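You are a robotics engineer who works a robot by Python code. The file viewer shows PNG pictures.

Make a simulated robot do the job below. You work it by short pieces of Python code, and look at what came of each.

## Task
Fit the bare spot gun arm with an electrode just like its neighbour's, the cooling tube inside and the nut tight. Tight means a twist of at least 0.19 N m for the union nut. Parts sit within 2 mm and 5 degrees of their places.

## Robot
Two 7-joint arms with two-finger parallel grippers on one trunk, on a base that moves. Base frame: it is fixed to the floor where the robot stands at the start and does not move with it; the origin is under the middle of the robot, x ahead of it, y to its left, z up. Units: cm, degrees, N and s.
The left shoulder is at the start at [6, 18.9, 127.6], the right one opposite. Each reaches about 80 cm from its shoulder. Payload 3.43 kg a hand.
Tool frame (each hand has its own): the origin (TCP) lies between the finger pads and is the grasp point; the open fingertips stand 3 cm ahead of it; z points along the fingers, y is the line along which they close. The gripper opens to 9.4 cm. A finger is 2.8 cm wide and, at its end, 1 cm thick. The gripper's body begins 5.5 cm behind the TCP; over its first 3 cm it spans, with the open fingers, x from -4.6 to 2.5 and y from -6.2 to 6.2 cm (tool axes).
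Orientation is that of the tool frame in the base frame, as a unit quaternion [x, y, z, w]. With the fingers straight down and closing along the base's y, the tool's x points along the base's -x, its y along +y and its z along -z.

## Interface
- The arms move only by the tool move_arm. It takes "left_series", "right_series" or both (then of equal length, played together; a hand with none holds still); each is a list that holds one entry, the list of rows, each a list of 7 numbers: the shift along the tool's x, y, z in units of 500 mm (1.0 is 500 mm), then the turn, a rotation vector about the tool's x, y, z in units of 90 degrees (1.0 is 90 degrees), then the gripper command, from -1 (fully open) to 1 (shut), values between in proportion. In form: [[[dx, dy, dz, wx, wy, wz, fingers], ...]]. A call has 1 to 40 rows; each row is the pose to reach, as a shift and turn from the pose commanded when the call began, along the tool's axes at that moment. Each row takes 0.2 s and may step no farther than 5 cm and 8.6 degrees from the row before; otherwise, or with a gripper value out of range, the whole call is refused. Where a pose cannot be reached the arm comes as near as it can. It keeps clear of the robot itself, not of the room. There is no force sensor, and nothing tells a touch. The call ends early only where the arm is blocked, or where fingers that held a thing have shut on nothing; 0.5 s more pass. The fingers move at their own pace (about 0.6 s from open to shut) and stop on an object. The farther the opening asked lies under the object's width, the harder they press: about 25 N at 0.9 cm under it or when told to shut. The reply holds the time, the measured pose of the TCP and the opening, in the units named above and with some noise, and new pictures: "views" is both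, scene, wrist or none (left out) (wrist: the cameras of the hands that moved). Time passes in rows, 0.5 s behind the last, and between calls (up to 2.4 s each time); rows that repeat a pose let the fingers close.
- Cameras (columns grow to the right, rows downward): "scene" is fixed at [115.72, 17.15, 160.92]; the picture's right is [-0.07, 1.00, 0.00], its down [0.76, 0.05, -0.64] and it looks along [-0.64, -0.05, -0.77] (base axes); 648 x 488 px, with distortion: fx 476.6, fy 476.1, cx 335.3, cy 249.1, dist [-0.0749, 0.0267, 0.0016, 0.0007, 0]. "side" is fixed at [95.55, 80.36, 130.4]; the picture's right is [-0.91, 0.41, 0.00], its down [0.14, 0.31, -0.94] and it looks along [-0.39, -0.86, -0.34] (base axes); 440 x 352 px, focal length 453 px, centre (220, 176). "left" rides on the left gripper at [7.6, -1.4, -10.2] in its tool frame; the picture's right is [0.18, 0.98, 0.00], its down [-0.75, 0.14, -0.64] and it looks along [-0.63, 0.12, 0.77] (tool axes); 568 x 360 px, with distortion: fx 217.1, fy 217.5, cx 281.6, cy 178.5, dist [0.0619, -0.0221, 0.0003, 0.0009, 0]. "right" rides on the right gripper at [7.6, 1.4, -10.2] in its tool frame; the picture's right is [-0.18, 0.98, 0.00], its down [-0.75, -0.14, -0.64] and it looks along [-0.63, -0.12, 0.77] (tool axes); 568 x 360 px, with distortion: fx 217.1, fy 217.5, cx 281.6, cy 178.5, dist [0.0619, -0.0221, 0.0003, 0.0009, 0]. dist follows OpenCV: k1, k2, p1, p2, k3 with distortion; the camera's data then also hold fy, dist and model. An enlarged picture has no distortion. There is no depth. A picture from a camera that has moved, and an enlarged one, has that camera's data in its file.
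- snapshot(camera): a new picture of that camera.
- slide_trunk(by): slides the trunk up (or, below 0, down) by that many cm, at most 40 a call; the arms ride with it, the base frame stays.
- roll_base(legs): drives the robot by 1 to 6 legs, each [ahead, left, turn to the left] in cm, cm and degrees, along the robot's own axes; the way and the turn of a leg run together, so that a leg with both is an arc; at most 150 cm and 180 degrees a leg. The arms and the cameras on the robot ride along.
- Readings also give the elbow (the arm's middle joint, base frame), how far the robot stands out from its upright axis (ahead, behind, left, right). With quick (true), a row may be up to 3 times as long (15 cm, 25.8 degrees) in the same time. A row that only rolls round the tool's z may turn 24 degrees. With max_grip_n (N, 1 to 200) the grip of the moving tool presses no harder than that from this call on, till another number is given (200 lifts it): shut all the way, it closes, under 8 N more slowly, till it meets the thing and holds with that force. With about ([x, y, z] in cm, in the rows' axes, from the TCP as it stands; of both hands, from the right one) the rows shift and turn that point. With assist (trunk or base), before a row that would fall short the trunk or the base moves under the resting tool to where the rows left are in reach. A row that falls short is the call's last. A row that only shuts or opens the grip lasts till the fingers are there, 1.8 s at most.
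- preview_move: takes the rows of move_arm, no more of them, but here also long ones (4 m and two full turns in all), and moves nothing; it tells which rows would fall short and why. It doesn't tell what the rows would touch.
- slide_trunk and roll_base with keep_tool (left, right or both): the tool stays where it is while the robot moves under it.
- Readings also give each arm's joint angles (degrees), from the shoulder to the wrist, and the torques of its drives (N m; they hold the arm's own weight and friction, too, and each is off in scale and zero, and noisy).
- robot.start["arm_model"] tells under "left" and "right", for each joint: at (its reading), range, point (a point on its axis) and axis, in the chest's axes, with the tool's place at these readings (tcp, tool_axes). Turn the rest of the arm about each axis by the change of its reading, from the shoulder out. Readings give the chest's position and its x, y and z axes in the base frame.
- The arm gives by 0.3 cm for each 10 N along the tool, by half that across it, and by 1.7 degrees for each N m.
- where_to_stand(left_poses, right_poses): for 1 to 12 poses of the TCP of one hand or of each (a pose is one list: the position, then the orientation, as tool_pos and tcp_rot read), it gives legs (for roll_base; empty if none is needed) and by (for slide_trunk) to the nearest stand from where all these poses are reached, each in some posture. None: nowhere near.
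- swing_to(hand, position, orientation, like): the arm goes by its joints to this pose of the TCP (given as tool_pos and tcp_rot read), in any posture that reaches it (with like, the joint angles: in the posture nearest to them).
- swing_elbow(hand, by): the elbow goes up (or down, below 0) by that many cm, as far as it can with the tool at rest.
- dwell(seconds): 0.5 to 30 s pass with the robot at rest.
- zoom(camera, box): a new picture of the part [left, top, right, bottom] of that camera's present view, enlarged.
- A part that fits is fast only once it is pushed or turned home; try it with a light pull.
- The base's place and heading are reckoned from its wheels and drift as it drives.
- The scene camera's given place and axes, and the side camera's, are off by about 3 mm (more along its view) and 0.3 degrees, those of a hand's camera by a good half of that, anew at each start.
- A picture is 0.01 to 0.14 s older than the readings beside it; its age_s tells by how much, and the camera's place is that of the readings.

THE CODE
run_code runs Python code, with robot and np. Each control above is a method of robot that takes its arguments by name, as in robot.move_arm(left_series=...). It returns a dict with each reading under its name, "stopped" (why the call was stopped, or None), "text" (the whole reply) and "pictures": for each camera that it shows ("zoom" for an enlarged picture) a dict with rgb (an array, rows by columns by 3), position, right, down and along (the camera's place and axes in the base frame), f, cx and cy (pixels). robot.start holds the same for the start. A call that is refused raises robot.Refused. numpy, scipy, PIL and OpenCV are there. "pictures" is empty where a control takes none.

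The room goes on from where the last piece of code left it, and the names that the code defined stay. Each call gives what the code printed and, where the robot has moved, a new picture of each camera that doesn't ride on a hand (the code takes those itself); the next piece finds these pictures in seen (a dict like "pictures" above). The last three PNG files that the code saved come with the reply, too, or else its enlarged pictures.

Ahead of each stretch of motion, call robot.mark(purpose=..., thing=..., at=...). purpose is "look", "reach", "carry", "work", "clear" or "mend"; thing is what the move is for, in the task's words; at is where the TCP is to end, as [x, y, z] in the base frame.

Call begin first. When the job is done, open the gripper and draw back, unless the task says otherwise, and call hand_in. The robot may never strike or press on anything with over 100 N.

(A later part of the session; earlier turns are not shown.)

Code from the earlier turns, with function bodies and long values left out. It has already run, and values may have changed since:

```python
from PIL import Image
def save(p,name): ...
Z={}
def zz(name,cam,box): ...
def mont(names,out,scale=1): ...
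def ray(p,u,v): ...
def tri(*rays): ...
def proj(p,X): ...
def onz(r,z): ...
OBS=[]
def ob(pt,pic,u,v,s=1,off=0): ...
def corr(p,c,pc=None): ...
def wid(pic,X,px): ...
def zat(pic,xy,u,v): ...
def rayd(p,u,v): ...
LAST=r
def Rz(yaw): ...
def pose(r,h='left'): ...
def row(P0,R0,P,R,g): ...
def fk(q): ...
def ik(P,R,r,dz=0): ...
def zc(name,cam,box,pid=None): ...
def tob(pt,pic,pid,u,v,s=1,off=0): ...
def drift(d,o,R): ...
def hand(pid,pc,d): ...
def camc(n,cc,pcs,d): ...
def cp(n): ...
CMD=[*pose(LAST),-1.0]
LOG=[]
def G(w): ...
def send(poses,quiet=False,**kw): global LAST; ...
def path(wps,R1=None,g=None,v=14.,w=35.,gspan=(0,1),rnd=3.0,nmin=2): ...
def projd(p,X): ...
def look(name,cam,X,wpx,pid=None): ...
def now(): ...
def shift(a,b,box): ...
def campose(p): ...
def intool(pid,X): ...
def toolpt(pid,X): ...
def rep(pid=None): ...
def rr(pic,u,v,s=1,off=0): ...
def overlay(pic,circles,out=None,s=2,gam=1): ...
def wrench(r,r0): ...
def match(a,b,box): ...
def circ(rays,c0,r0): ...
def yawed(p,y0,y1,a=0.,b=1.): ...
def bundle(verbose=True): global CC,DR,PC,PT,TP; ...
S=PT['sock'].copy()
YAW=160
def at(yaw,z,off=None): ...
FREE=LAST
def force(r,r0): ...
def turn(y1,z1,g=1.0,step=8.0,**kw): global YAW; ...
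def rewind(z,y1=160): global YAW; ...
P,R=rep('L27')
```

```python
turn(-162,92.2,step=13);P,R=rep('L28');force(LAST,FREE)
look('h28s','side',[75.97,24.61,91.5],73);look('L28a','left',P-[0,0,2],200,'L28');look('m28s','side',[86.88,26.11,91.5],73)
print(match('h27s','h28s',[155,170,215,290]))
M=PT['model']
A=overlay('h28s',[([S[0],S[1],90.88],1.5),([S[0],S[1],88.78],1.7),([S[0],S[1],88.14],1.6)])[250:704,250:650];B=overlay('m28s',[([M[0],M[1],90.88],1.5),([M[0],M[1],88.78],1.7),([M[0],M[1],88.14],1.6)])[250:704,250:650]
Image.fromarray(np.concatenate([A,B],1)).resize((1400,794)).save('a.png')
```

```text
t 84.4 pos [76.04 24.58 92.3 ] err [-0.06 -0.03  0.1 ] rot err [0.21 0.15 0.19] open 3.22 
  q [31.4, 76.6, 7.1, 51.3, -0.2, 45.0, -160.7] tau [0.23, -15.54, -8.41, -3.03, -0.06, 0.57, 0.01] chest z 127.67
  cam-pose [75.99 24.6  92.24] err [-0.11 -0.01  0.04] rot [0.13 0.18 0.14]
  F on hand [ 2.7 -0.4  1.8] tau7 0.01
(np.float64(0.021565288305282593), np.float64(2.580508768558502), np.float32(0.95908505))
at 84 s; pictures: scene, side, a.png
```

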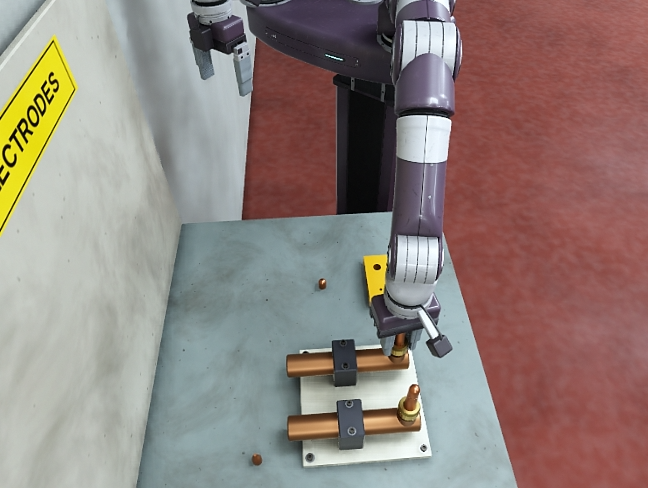

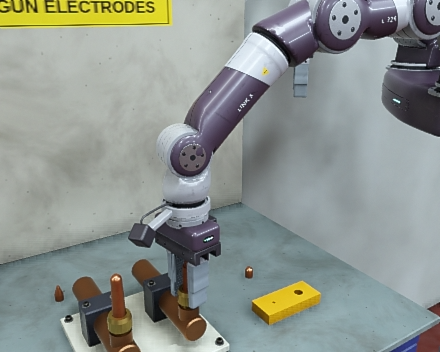

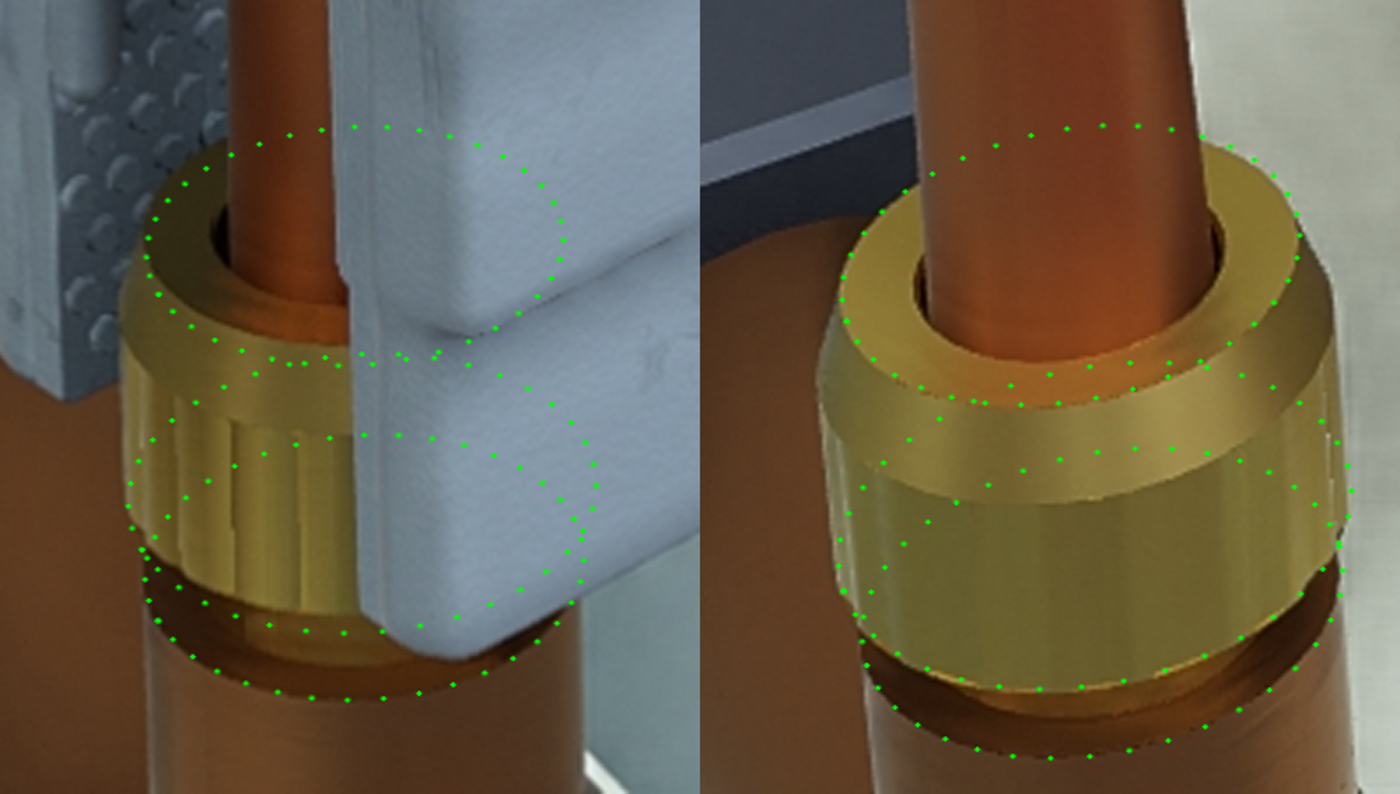

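```python
robot.mark(purpose="work",thing="union nut",at=[75.96,24.6,92.1])
rewind(92.08);force(LAST,FREE)
turn(-60,92.08,step=13);P,R=rep();force(LAST,FREE)
if abs(LAST['left_joint torques'][6]-.03)<.12:
    turn(-162,92.08,step=13);P,R=rep();force(LAST,FREE)
rep('L29')
look('h29s','side',[75.97,24.61,91.5],73);look('L29a','left',P-[0,0,2],200,'L29')
print(match('h28s','h29s',[155,170,215,290]))
A=overlay('h29s',[([S[0],S[1],90.88],1.5),([S[0],S[1],88.78],1.7),([S[0],S[1],88.14],1.6)])[250:704,250:650]
Image.fromarray(np.concatenate([A,B],1)).resize((1400,794)).save('a.png')
```

```text
t 88.7 pos [75.91 24.69 92.23] err [-0.19  0.08  0.15] rot err [-0.23  0.04  0.3 ] open 3.33 
  q [31.6, 78.6, 3.3, 53.7, 0.3, 44.5, 160.9] tau [0.3, -16.47, -9.79, -4.45, -0.15, -0.09, 0.04] chest z 127.7
  F on hand [-0.8 -0.5  2.1] tau7 0.04
t 92.6 pos [76.   24.68 92.11] err [-0.1   0.07  0.03] rot err [-0.06 -0.1  -0.16] open 3.33 
  q [31.5, 77.0, 6.2, 52.4, 0.0, 44.1, -59.4] tau [2.12, -18.1, -10.55, -4.54, -0.51, 0.65, -0.02] chest z 127.72
  cam-pose [76.04 24.55 91.98] err [-0.06 -0.06 -0.1 ] rot [-0.03 -0.19 -0.47]
  F on hand [ 1.9 -3.8 -3.1] tau7 -0.02
t 94.5 pos [75.92 24.52 92.1 ] err [-0.18 -0.09  0.02] rot err [-0.24  0.08  0.06] open 3.33 
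  q [31.6, 76.8, 7.2, 51.4, 0.2, 44.5, -161.2] tau [1.67, -18.78, -10.85, -4.74, -0.39, 0.06, 0.0] chest z 127.72
  cam-pose [75.9  24.68 92.04] err [-0.2   0.07 -0.04] rot [-0.15  0.1   0.03]
  F on hand [ 0.7 -3.  -2.7] tau7 0.0
  cam-pose [75.9  24.68 92.04] err [-0.2   0.07 -0.04] rot [-0.15  0.1   0.03]
(np.float64(0.8855219483375549), np.float64(5.173685312271118), np.float32(0.9578655))
at 94 s; pictures: scene, side, a.png
```

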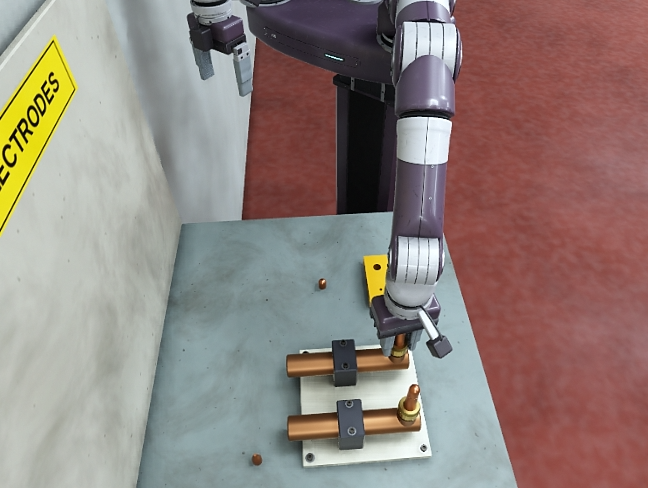

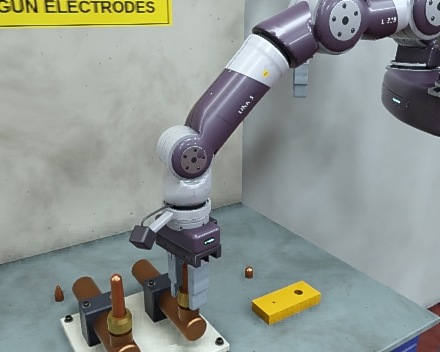

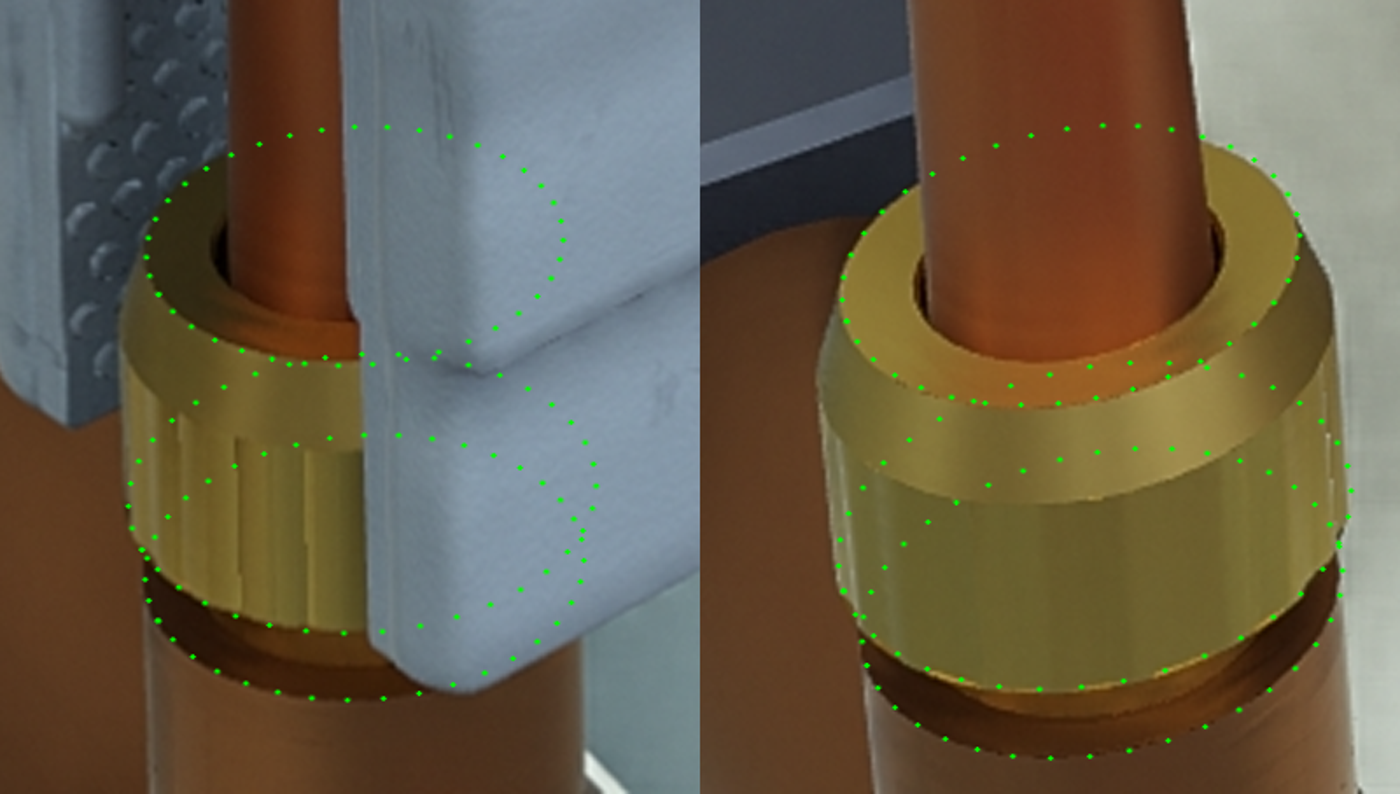

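```python
AX=np.array([76.1,24.59])
robot.mark(purpose="work",thing="union nut",at=[75.96,24.6,92.05])
rewind(92.0,160);force(LAST,FREE)
for y in [100,60,30,0,-30,-60]:
    turn(y,92.0,step=10);P,R=rep();force(LAST,FREE)
    if abs(LAST['left_joint torques'][6]-.03)>.13 or LAST['stopped']:break
rep('L30')
look('h30s','side',[75.97,24.61,91.5],73);zc('L30a','left',[220,100,340,176],'L30');mont(['h30s','L30a'],'a.png',1.4)
```

```text
t 98.9 pos [76.04 24.45 92.24] err [-0.06 -0.14  0.24] rot err [ 0.11 -0.02  0.19] open 3.33 
  q [31.4, 78.5, 3.8, 53.2, -0.2, 44.5, 161.5] tau [-0.99, -17.91, -10.31, -4.42, 0.24, -0.12, 0.01] chest z 127.74
  F on hand [ 0.2  1.9 -0.6] tau7 0.01
t 100.5 pos [76.04 24.45 92.21] err [-0.06 -0.14  0.21] rot err [ 0.18 -0.15  0.14] open 3.33 
  q [31.4, 78.2, 4.6, 52.7, -0.2, 44.3, 101.2] tau [0.45, -18.0, -10.88, -5.3, -0.18, -0.32, 0.0] chest z 127.74
  cam-pose [75.93 24.56 92.06] err [-0.17 -0.03  0.06] rot [ 0.21 -0.07  0.02]
  F on hand [-1.8 -0.7  0.1] tau7 0.0
t 101.6 pos [76.03 24.45 92.2 ] err [-0.07 -0.14  0.2 ] rot err [ 0.06 -0.1   0.41] open 3.33 
  q [31.5, 77.6, 5.3, 52.9, -0.1, 43.9, 61.3] tau [0.36, -17.11, -9.36, -3.73, -0.18, 0.52, -0.16] chest z 127.62
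  cam-pose [75.96 24.51 92.01] err [-0.14 -0.08  0.01] rot [ 0.03 -0.19  0.26]
  F on hand [ 2.4 -0.6 -0.8] tau7 -0.16
  cam-pose [75.96 24.51 92.01] err [-0.14 -0.08  0.01] rot [ 0.03 -0.19  0.26]
at 102 s; pictures: scene, side, a.png
```

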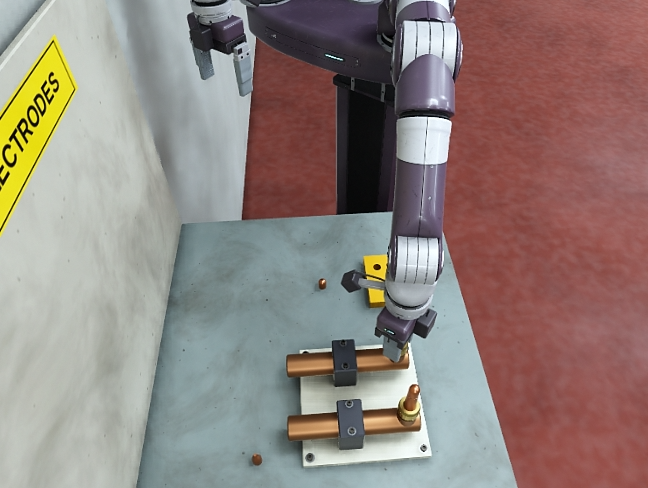

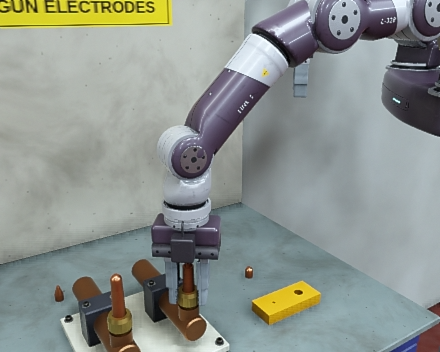

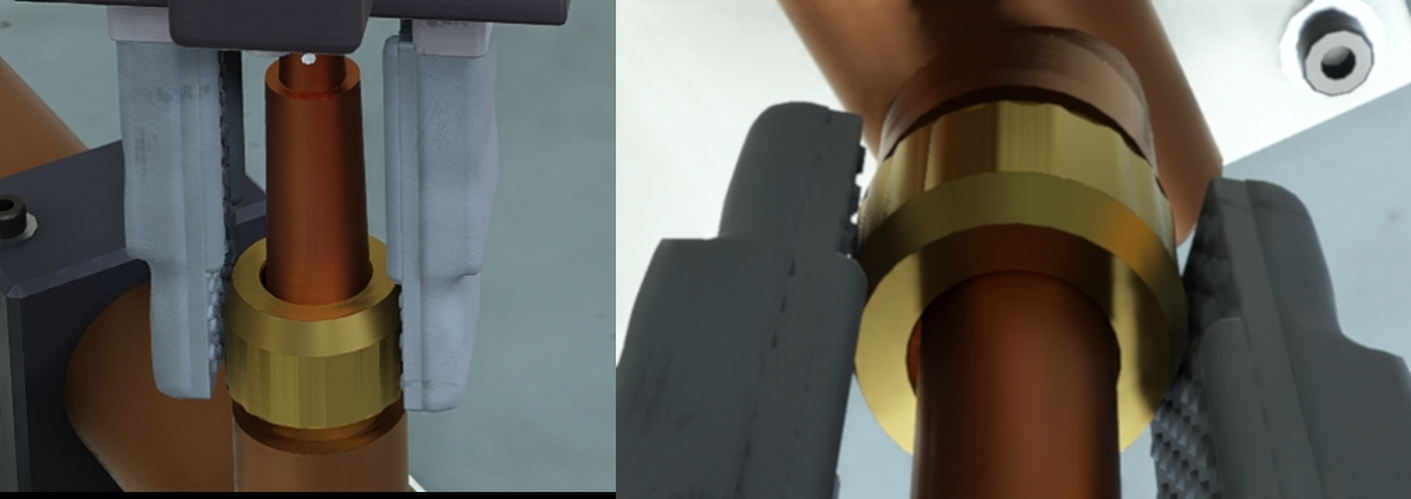

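```python
turn(44,92.0,step=4);P,R=rep('L31');force(LAST,FREE)
look('h31s','side',[75.97,24.61,91.5],73);zc('L31a','left',[220,100,340,176],'L31');mont(['h31s','L31a'],'a.png',1.4)
Image.fromarray(np.concatenate([Z[n]['rgb'][200:330,140:310] for n in('h30s','h31s')],1)).resize((1360,520),Image.BICUBIC).save('b.png')
```

```text
t 102.7 pos [76.05 24.47 92.23] err [-0.05 -0.12  0.23] rot err [-0.15  0.06  0.77] open 3.22 
  q [31.5, 77.7, 5.3, 52.4, 0.1, 44.4, 45.6] tau [0.37, -17.52, -9.17, -3.64, -0.39, 0.36, -0.19] chest z 127.62
  cam-pose [76.04 24.7  92.  ] err [-0.06  0.11 -0.  ] rot [-0.14  0.09  0.67]
  F on hand [ 2.5 -0.8 -0.8] tau7 -0.19
at 103 s; pictures: scene, side, a.png, b.png
```

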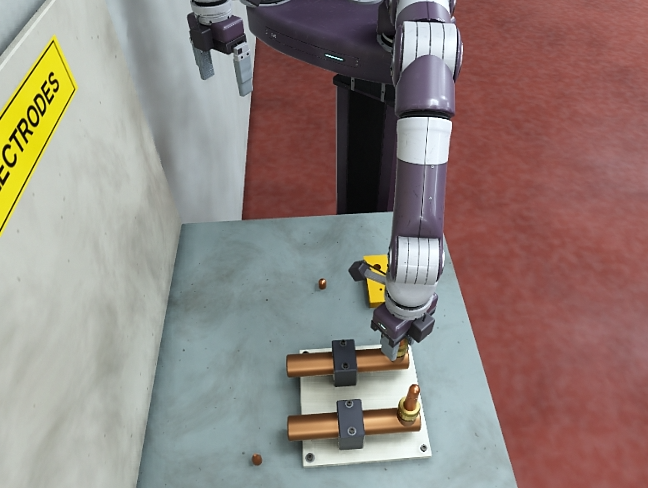

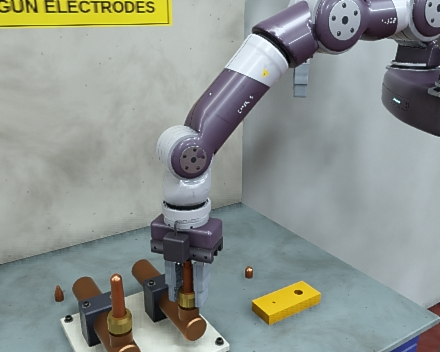

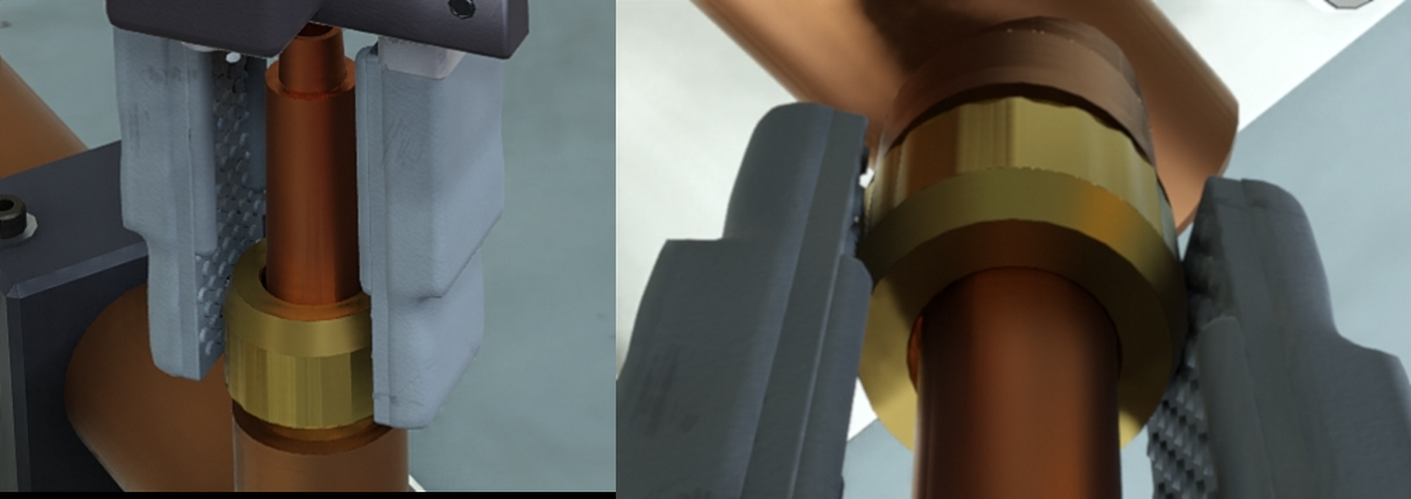

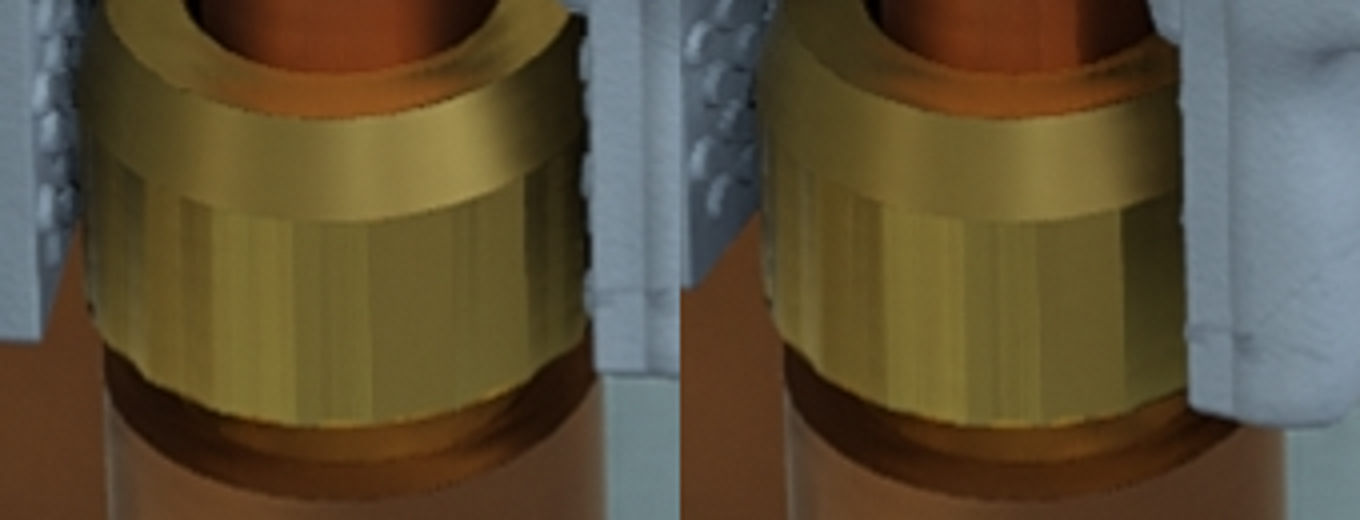

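```python
print('zero of tau7',np.mean([l[4]['left_joint torques'][6] for l in LOG if l[0]<64]).round(3),np.std([l[4]['left_joint torques'][6] for l in LOG if l[0]<64]).round(3))
turn(28,92.0,step=4);P,R=rep('L32');force(LAST,FREE)
look('h32s','side',[75.97,24.61,91.5],73)
Image.fromarray(np.concatenate([Z[n]['rgb'][200:330,140:310] for n in('h30s','h31s','h32s')],0)).resize((680,1560),Image.BICUBIC).save('b.png')
```

```text
zero of tau7 0.029 0.027
t 103.8 pos [76.02 24.45 92.23] err [-0.08 -0.14  0.23] rot err [-0.17  0.19  0.71] open 3.27 
  q [31.6, 77.7, 5.4, 52.2, 0.3, 44.6, 29.4] tau [0.49, -16.84, -9.63, -4.12, -0.53, 0.45, -0.39] chest z 127.62
  cam-pose [76.01 24.59 92.13] err [-0.09  0.    0.13] rot [-0.15  0.04  0.67]
  F on hand [ 1.3 -1.  -0.1] tau7 -0.39
at 104 s; pictures: scene, side, b.png
```

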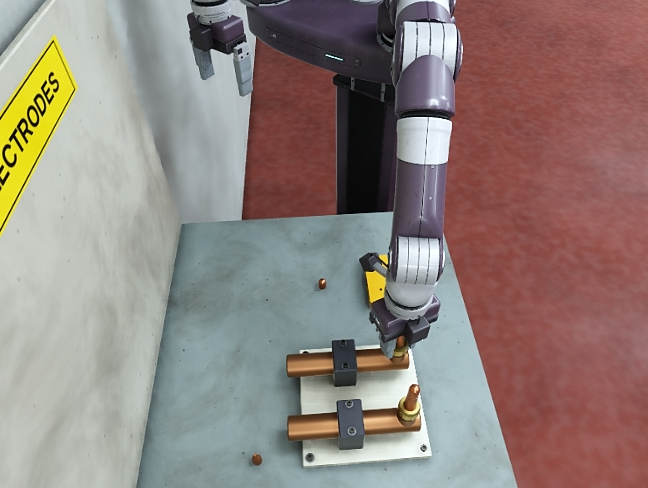

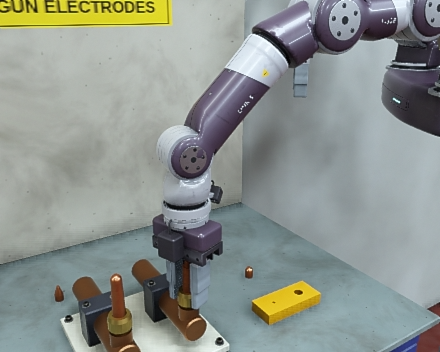

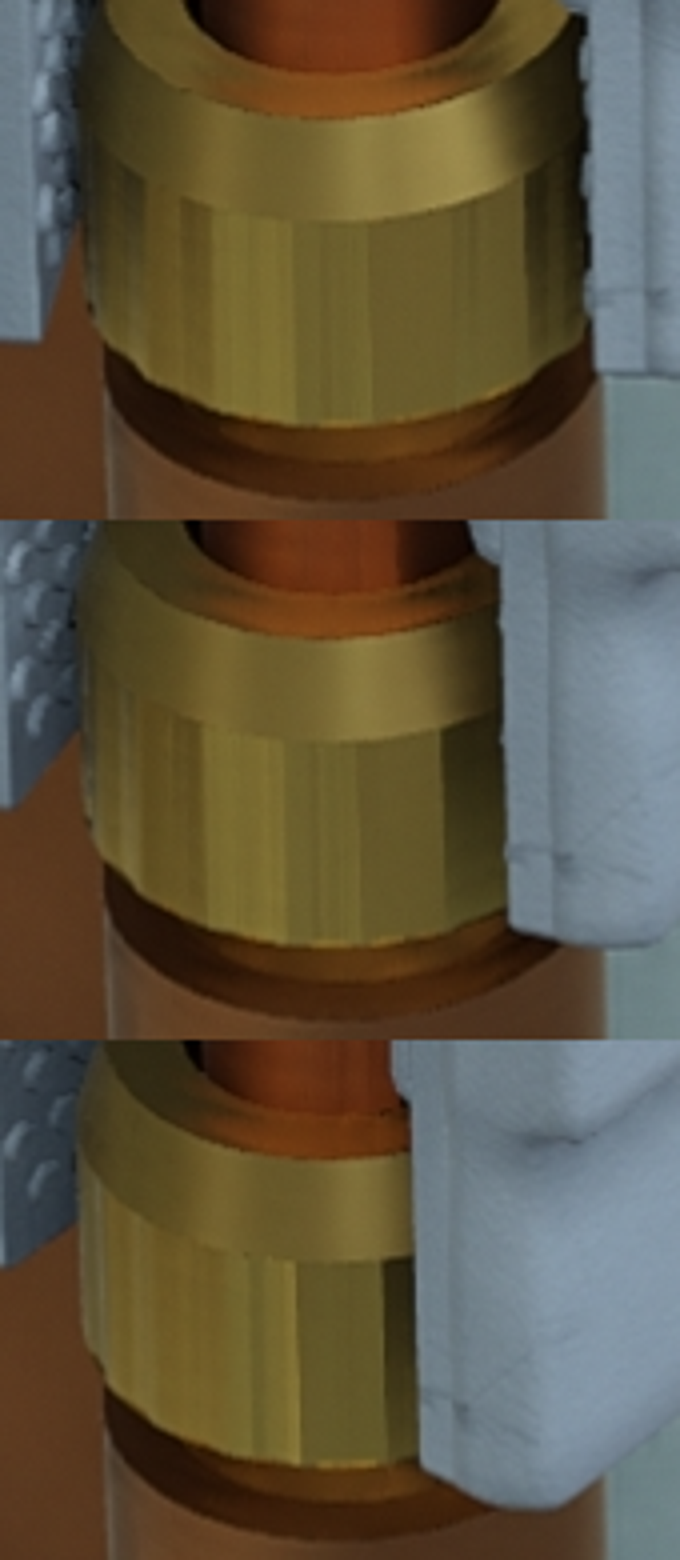

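```python
Cp=PT['cap'].copy()
look('capn','scene',Cp,53)
robot.mark(purpose="clear",thing="union nut",at=[76.0,24.6,101])
send([(CMD[0],CMD[1],G(5.0))],quiet=True)
robot.mark(purpose="reach",thing="domed electrode cap",at=[float(Cp[0]),float(Cp[1]),83.25])
p=path([[76.1,24.59,102.5],[Cp[0]+.1,Cp[1],97],[Cp[0]+.1,Cp[1],86.2]],g=G(4.0),v=12,gspan=(.4,.8),rnd=3.2)
send(yawed(p,28,-10,.3,.9));YAW=-10;rep('L33')
look('L33a','left',Cp,170,'L33');look('h33','scene',[Cp[0],Cp[1],86],80);look('h33s','side',[Cp[0],Cp[1],85],80);mont(['h33','h33s'],'a.png',1.4);overlay('L33a',[([Cp[0],Cp[1],79.95],.8),(Cp,.8)],'b.png')
look('t33','scene',[81.4,25.3,92],130);look('t33s','side',[81.4,25.3,92],125);mont(['t33','t33s'],'c.png',1.4)
```

```text
t 109.0 pos [57.66 10.18 86.28] err [-0.08 -0.    0.08] rot err [0.   0.   0.24] open 4.14 
  q [8.8, 62.2, 23.3, 85.0, 0.0, 9.5, 13.9] tau [0.21, -13.47, -7.24, -1.82, -0.01, 0.1, 0.04] chest z 127.8
  cam-pose [57.77 10.18 86.36] err [ 0.03 -0.01  0.16] rot [ 0.08 -0.04  0.22]
at 109 s; pictures: scene, side, a.png, b.png, c.png
```

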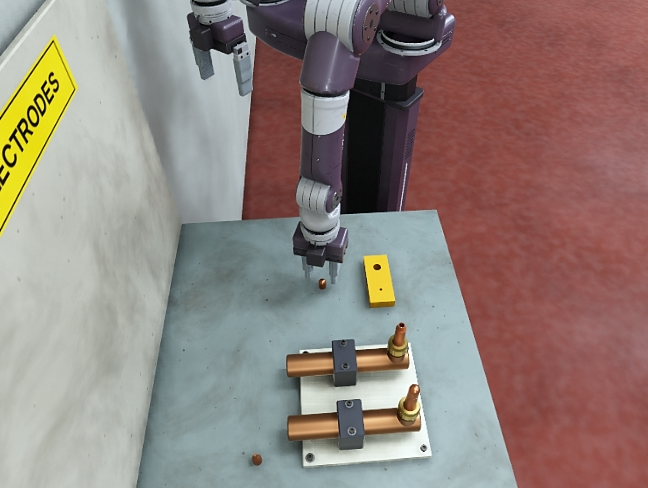

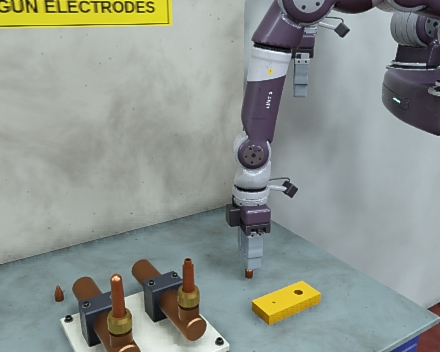

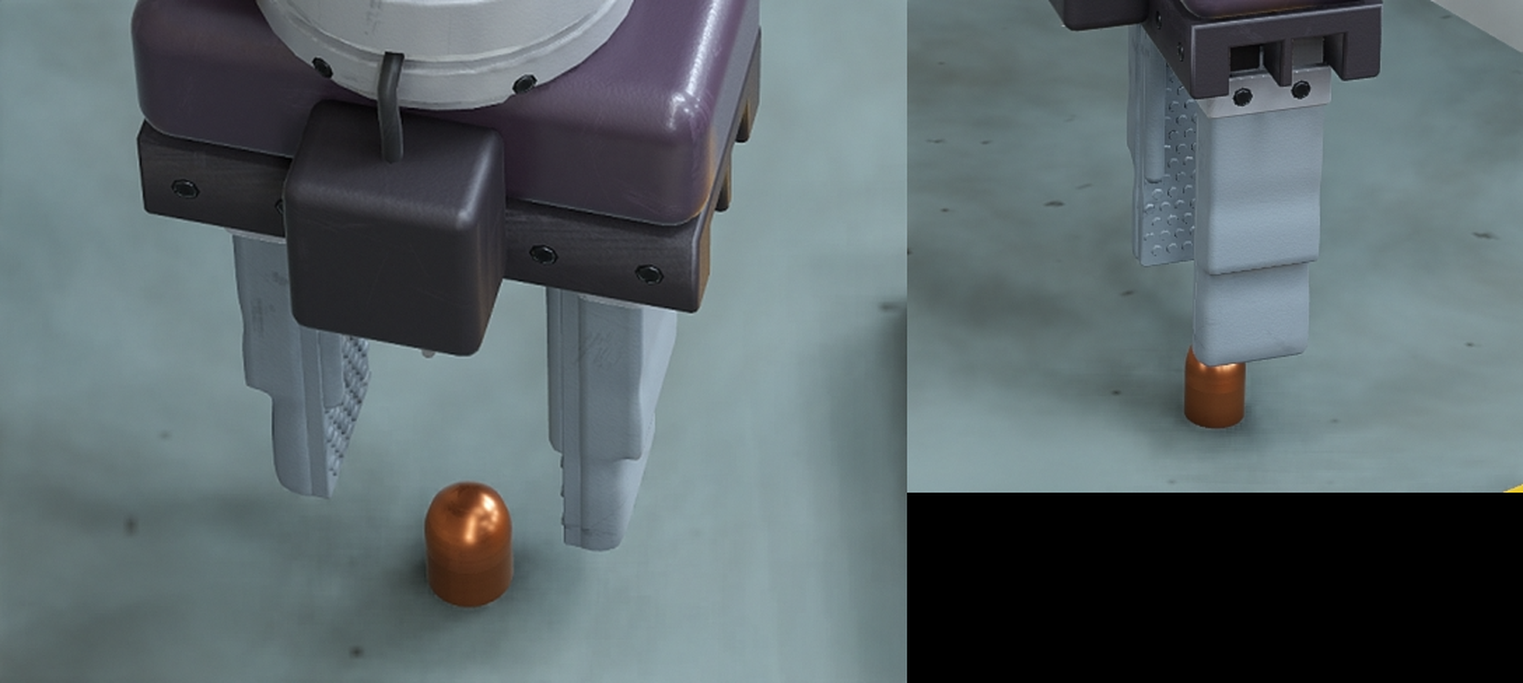

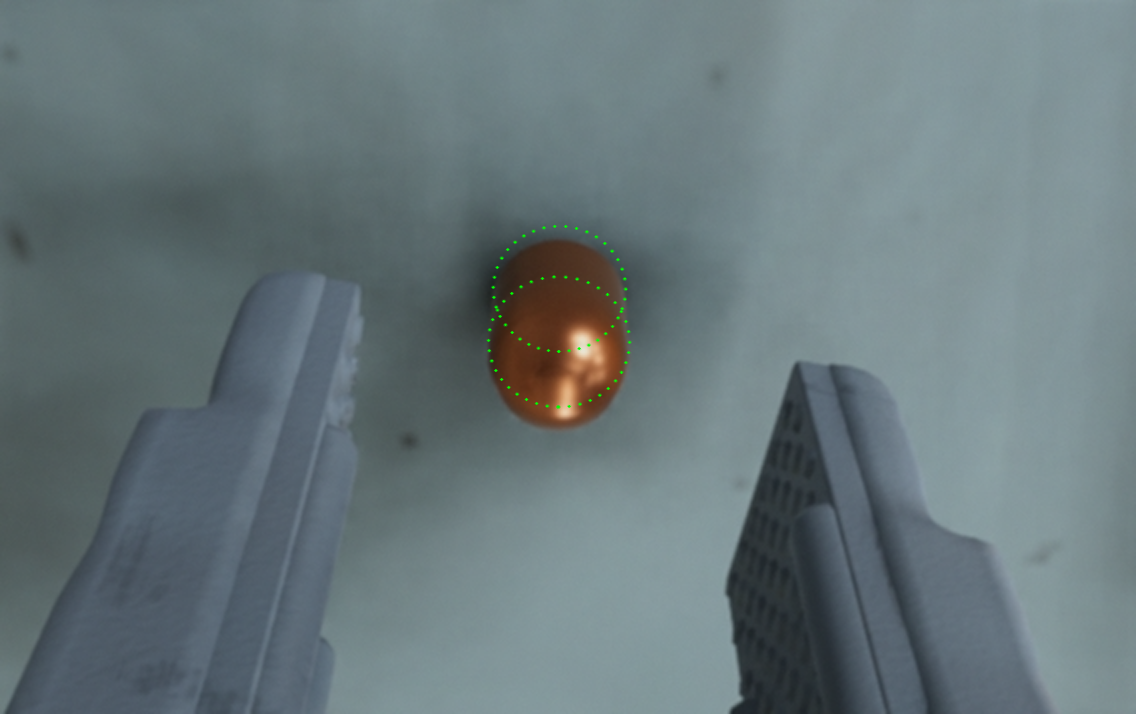

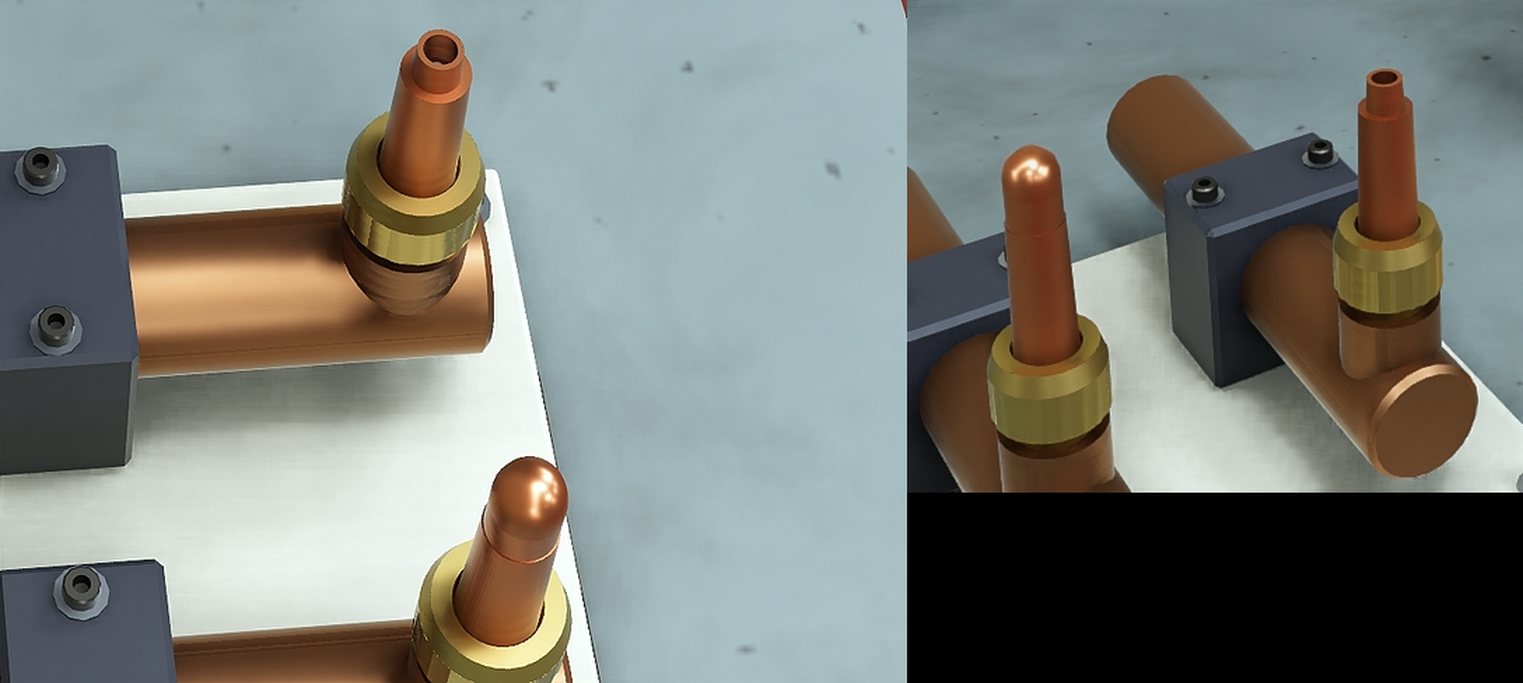

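```python
look('k33','scene',[75.97,24.61,96],70);look('k33s','side',[75.97,24.61,96],73)
robot.mark(purpose="reach",thing="domed electrode cap",at=[float(Cp[0]),float(Cp[1]),83.3])
p=path([[Cp[0]+.1,Cp[1],83.3]],g=G(2.5),v=3.8);p+=[(p[-1][0],p[-1][1],1.0)]
r=send(p);rep('L34');zc('L34a','left',[210,80,360,175],'L34')
assert 1.3<r['left_opening']<1.8
robot.mark(purpose="carry",thing="domed electrode cap",at=[75.96,24.6,98.3])
send(path([[Cp[0]+.1,Cp[1],97],[65,16,101.6],[76.08,24.61,101.6],[76.08,24.61,100.1]],v=11,rnd=5));P,R=rep('L35');FREE=LAST
zc('L35a','left',[210,80,360,175],'L35');look('h35','scene',[75.97,24.61,96],70);look('h35s','side',[75.97,24.61,96],73);mont(['h35','h35s'],'a.png',1.4);mont(['L34a','L35a'],'b.png',1.3);mont(['k33','k33s'],'c.png',1.4)
```

```text
t 110.6 pos [57.5  10.07 83.47] err [-0.24 -0.11  0.17] rot err [ 0.1  -0.12  0.24] open 1.48 
  q [8.6, 67.4, 23.3, 80.8, -1.1, 8.3, 15.1] tau [-0.05, -13.9, -6.97, -1.61, -0.1, 0.04, 0.06] chest z 127.8
  cam-pose [57.58 10.19 83.32] err [-0.16  0.01  0.02] rot [ 0.13 -0.13  0.27]
t 115.0 pos [ 75.85  24.69 100.13] err [-0.23  0.08  0.03] rot err [-0.1   0.12  0.13] open 1.48 
  q [31.5, 65.6, 5.4, 60.5, 0.1, 48.5, -8.9] tau [0.04, -16.94, -9.74, -4.15, -0.01, 0.08, 0.02] chest z 127.79
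  cam-pose [ 75.94  24.62 100.3 ] err [-0.14  0.01  0.2 ] rot [-0.04  0.18  0.08]
at 115 s; pictures: scene, side, a.png, b.png, c.png
```

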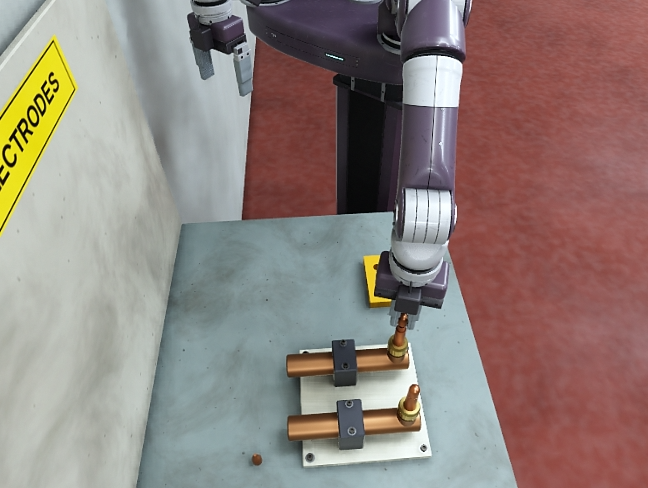

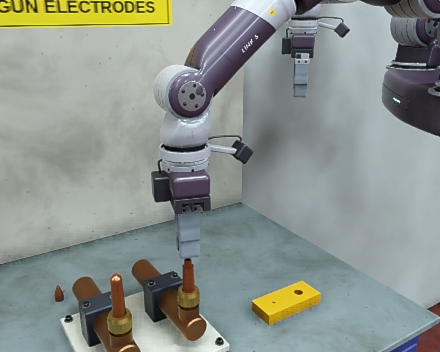

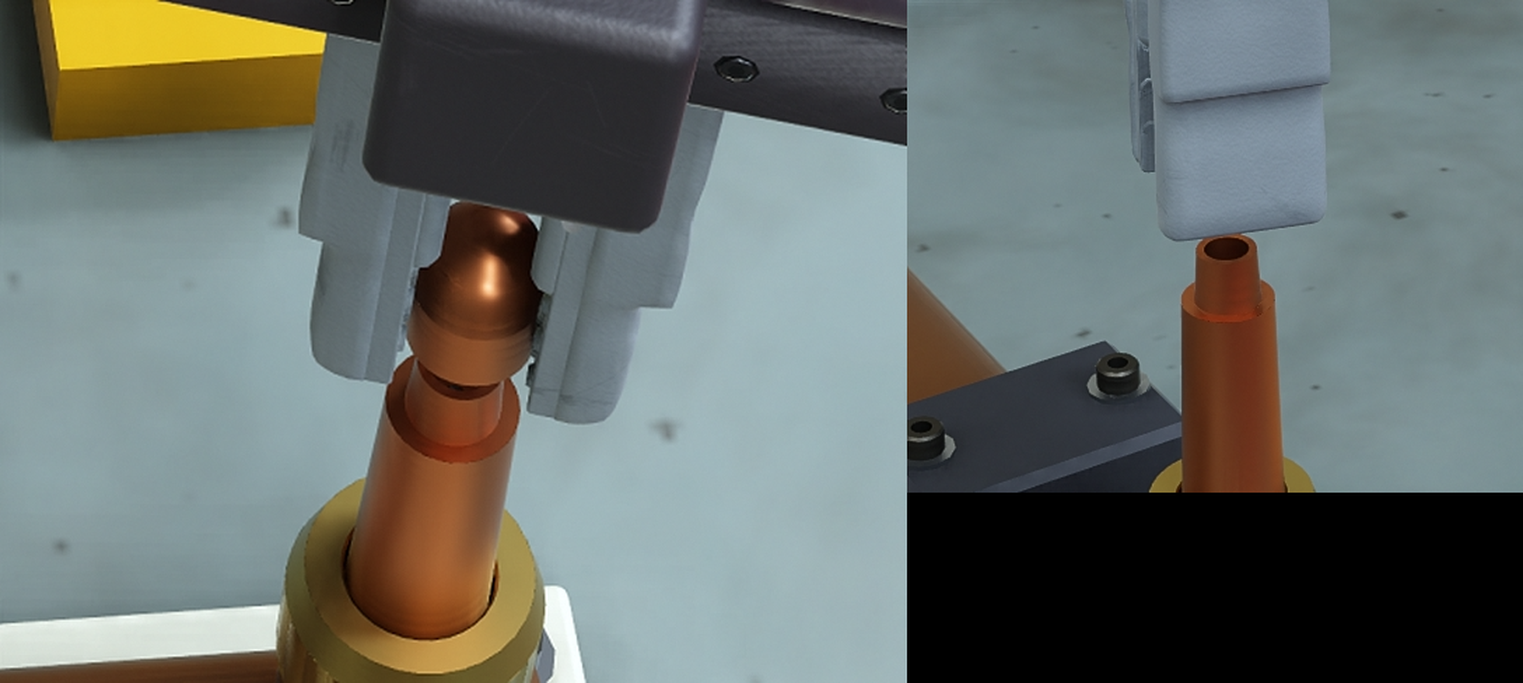

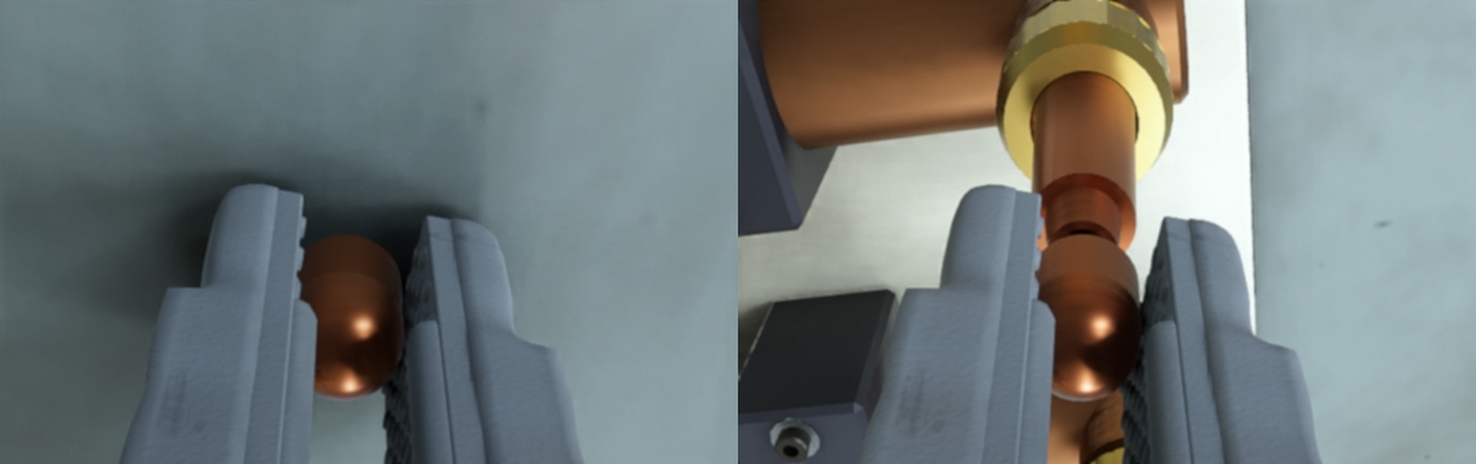

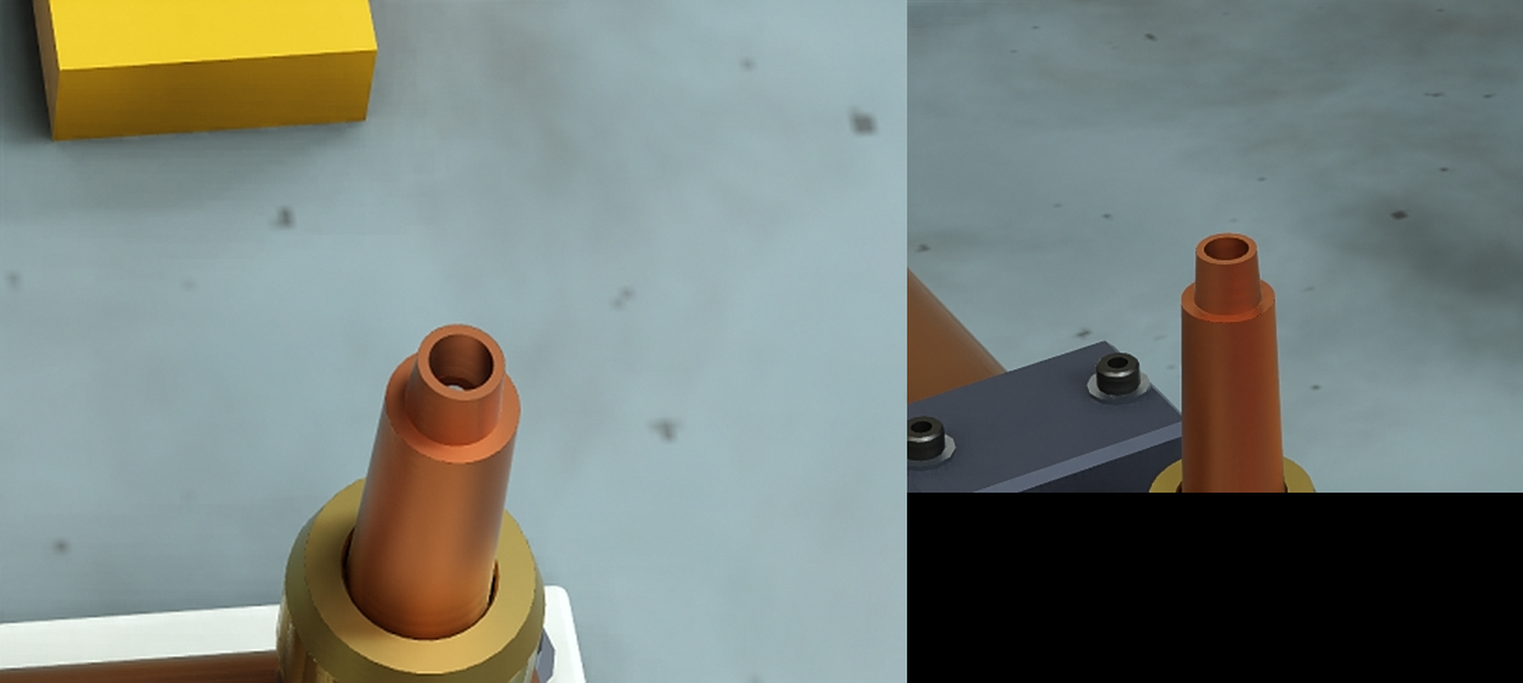

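```python
KT=tri(rr('k33',461,362,1.4),rr('k33s',1226.5,248.5,1.4,648))[0];print('shank top',KT)
tob('f3','h35','L35',737,68.5,1.4);ob('bolt1','L35a',792,447,1.3,568)
ob('nut3','L35a',1085,118,1.3,568);ob('nut3','k33',421,574,1.4);ob('nut3','t33s',1388,225,1.4,648)
print(proj(cp('L35a'),PT['bolt1']),proj(cp('L35a'),PT['bolt2']),(792/1.3-568,447/1.3))
OBS[:]=[o for o in OBS if not(o[0]=='bolt1' and o[1]=='L35a')]
bundle(False);print(PC['L35'].round(2),PT['nut3'],PT['sock'],toolpt('L35',[0,0,3.35]))
KT=tri(rr('k33',461,362,1.4),rr('k33s',1226.5,248.5,1.4,648))[0];print('shank top',KT)
zc('L35b','left',[245,105,315,150],'L35')
zb=toolpt('L35',[0,0,3.35])[2]
cs=[([KT[0],KT[1],zb],.8),(KT,.54),(KT-[0,0,1.02],.84)]
A=overlay('h35',cs,s=3)[400:1100,750:1250];C2=overlay('L35b',cs)[0:700,200:950]
Image.fromarray(np.concatenate([A,C2],1)).save('a.png')
```

```text
shank top [75.94 24.62 95.95]
[-86.74722601  12.46689309] [-25.98159999 168.37287825] (41.23076923076917, 343.8461538461538)
rms 0.46 [('nut2', 'L19a', array([0.8, 2.1])), ('nut2', 'h19', array([-3.1,  0.8]))]
[ 0.01  0.03  0.03  0.02 -0.03  0.  ] [75.98095574 24.61877498 90.75594744] [75.96853085 24.59518252 89.82968732] [75.93929454 24.64927529 96.97862046]
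shank top [75.94 24.61 95.94]
at 115 s; pictures: a.png
```

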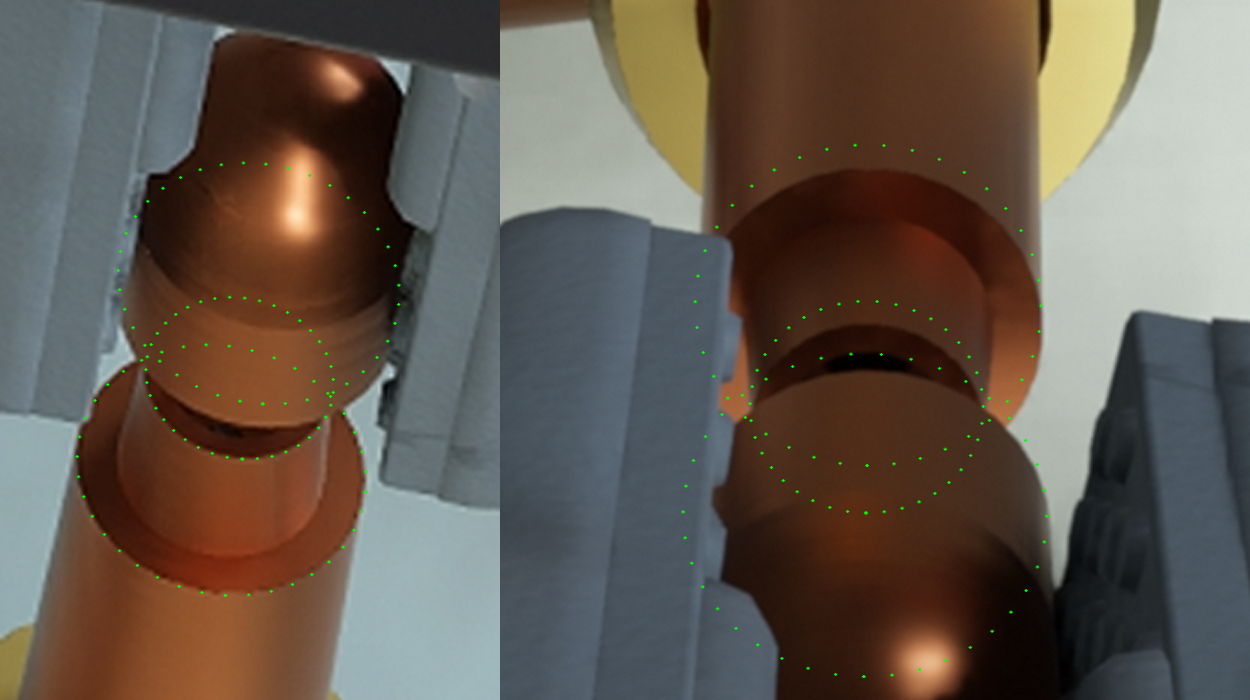

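```python
OBS[:]=[o for o in OBS if o[0]!='nut3']
robot.mark(purpose="carry",thing="domed electrode cap",at=[75.94,24.61,98.2])
send(path([[76.04,24.59,99.6],[76.04,24.59,98.15]],v=1.8,rnd=.2));P,R=rep('L36');force(LAST,FREE)
zc('L36a','left',[210,80,360,175],'L36');look('h36','scene',[75.97,24.61,96],70);look('h36s','side',[75.97,24.61,96],73);mont(['h36','h36s','L36a'],'a.png')
print(match('h35s','h36s',[160,20,305,175]))
```

```text
t 116.5 pos [75.96 24.52 98.53] err [-0.08 -0.07  0.38] rot err [-0.11  0.01  0.24] open 1.48 
  q [31.5, 67.9, 5.8, 59.1, 0.1, 47.2, -8.9] tau [0.34, -14.18, -8.2, -3.46, 0.07, 0.09, 0.02] chest z 127.68
  cam-pose [75.97 24.56 98.47] err [-0.07 -0.03  0.32] rot [0.01 0.01 0.24]
  F on hand [-0.8 -0.5  5. ] tau7 0.02
(np.float64(3.1381298899650574), np.float64(63.1111301407218), np.float32(0.8601375))
at 116 s; pictures: scene, side, a.png
```

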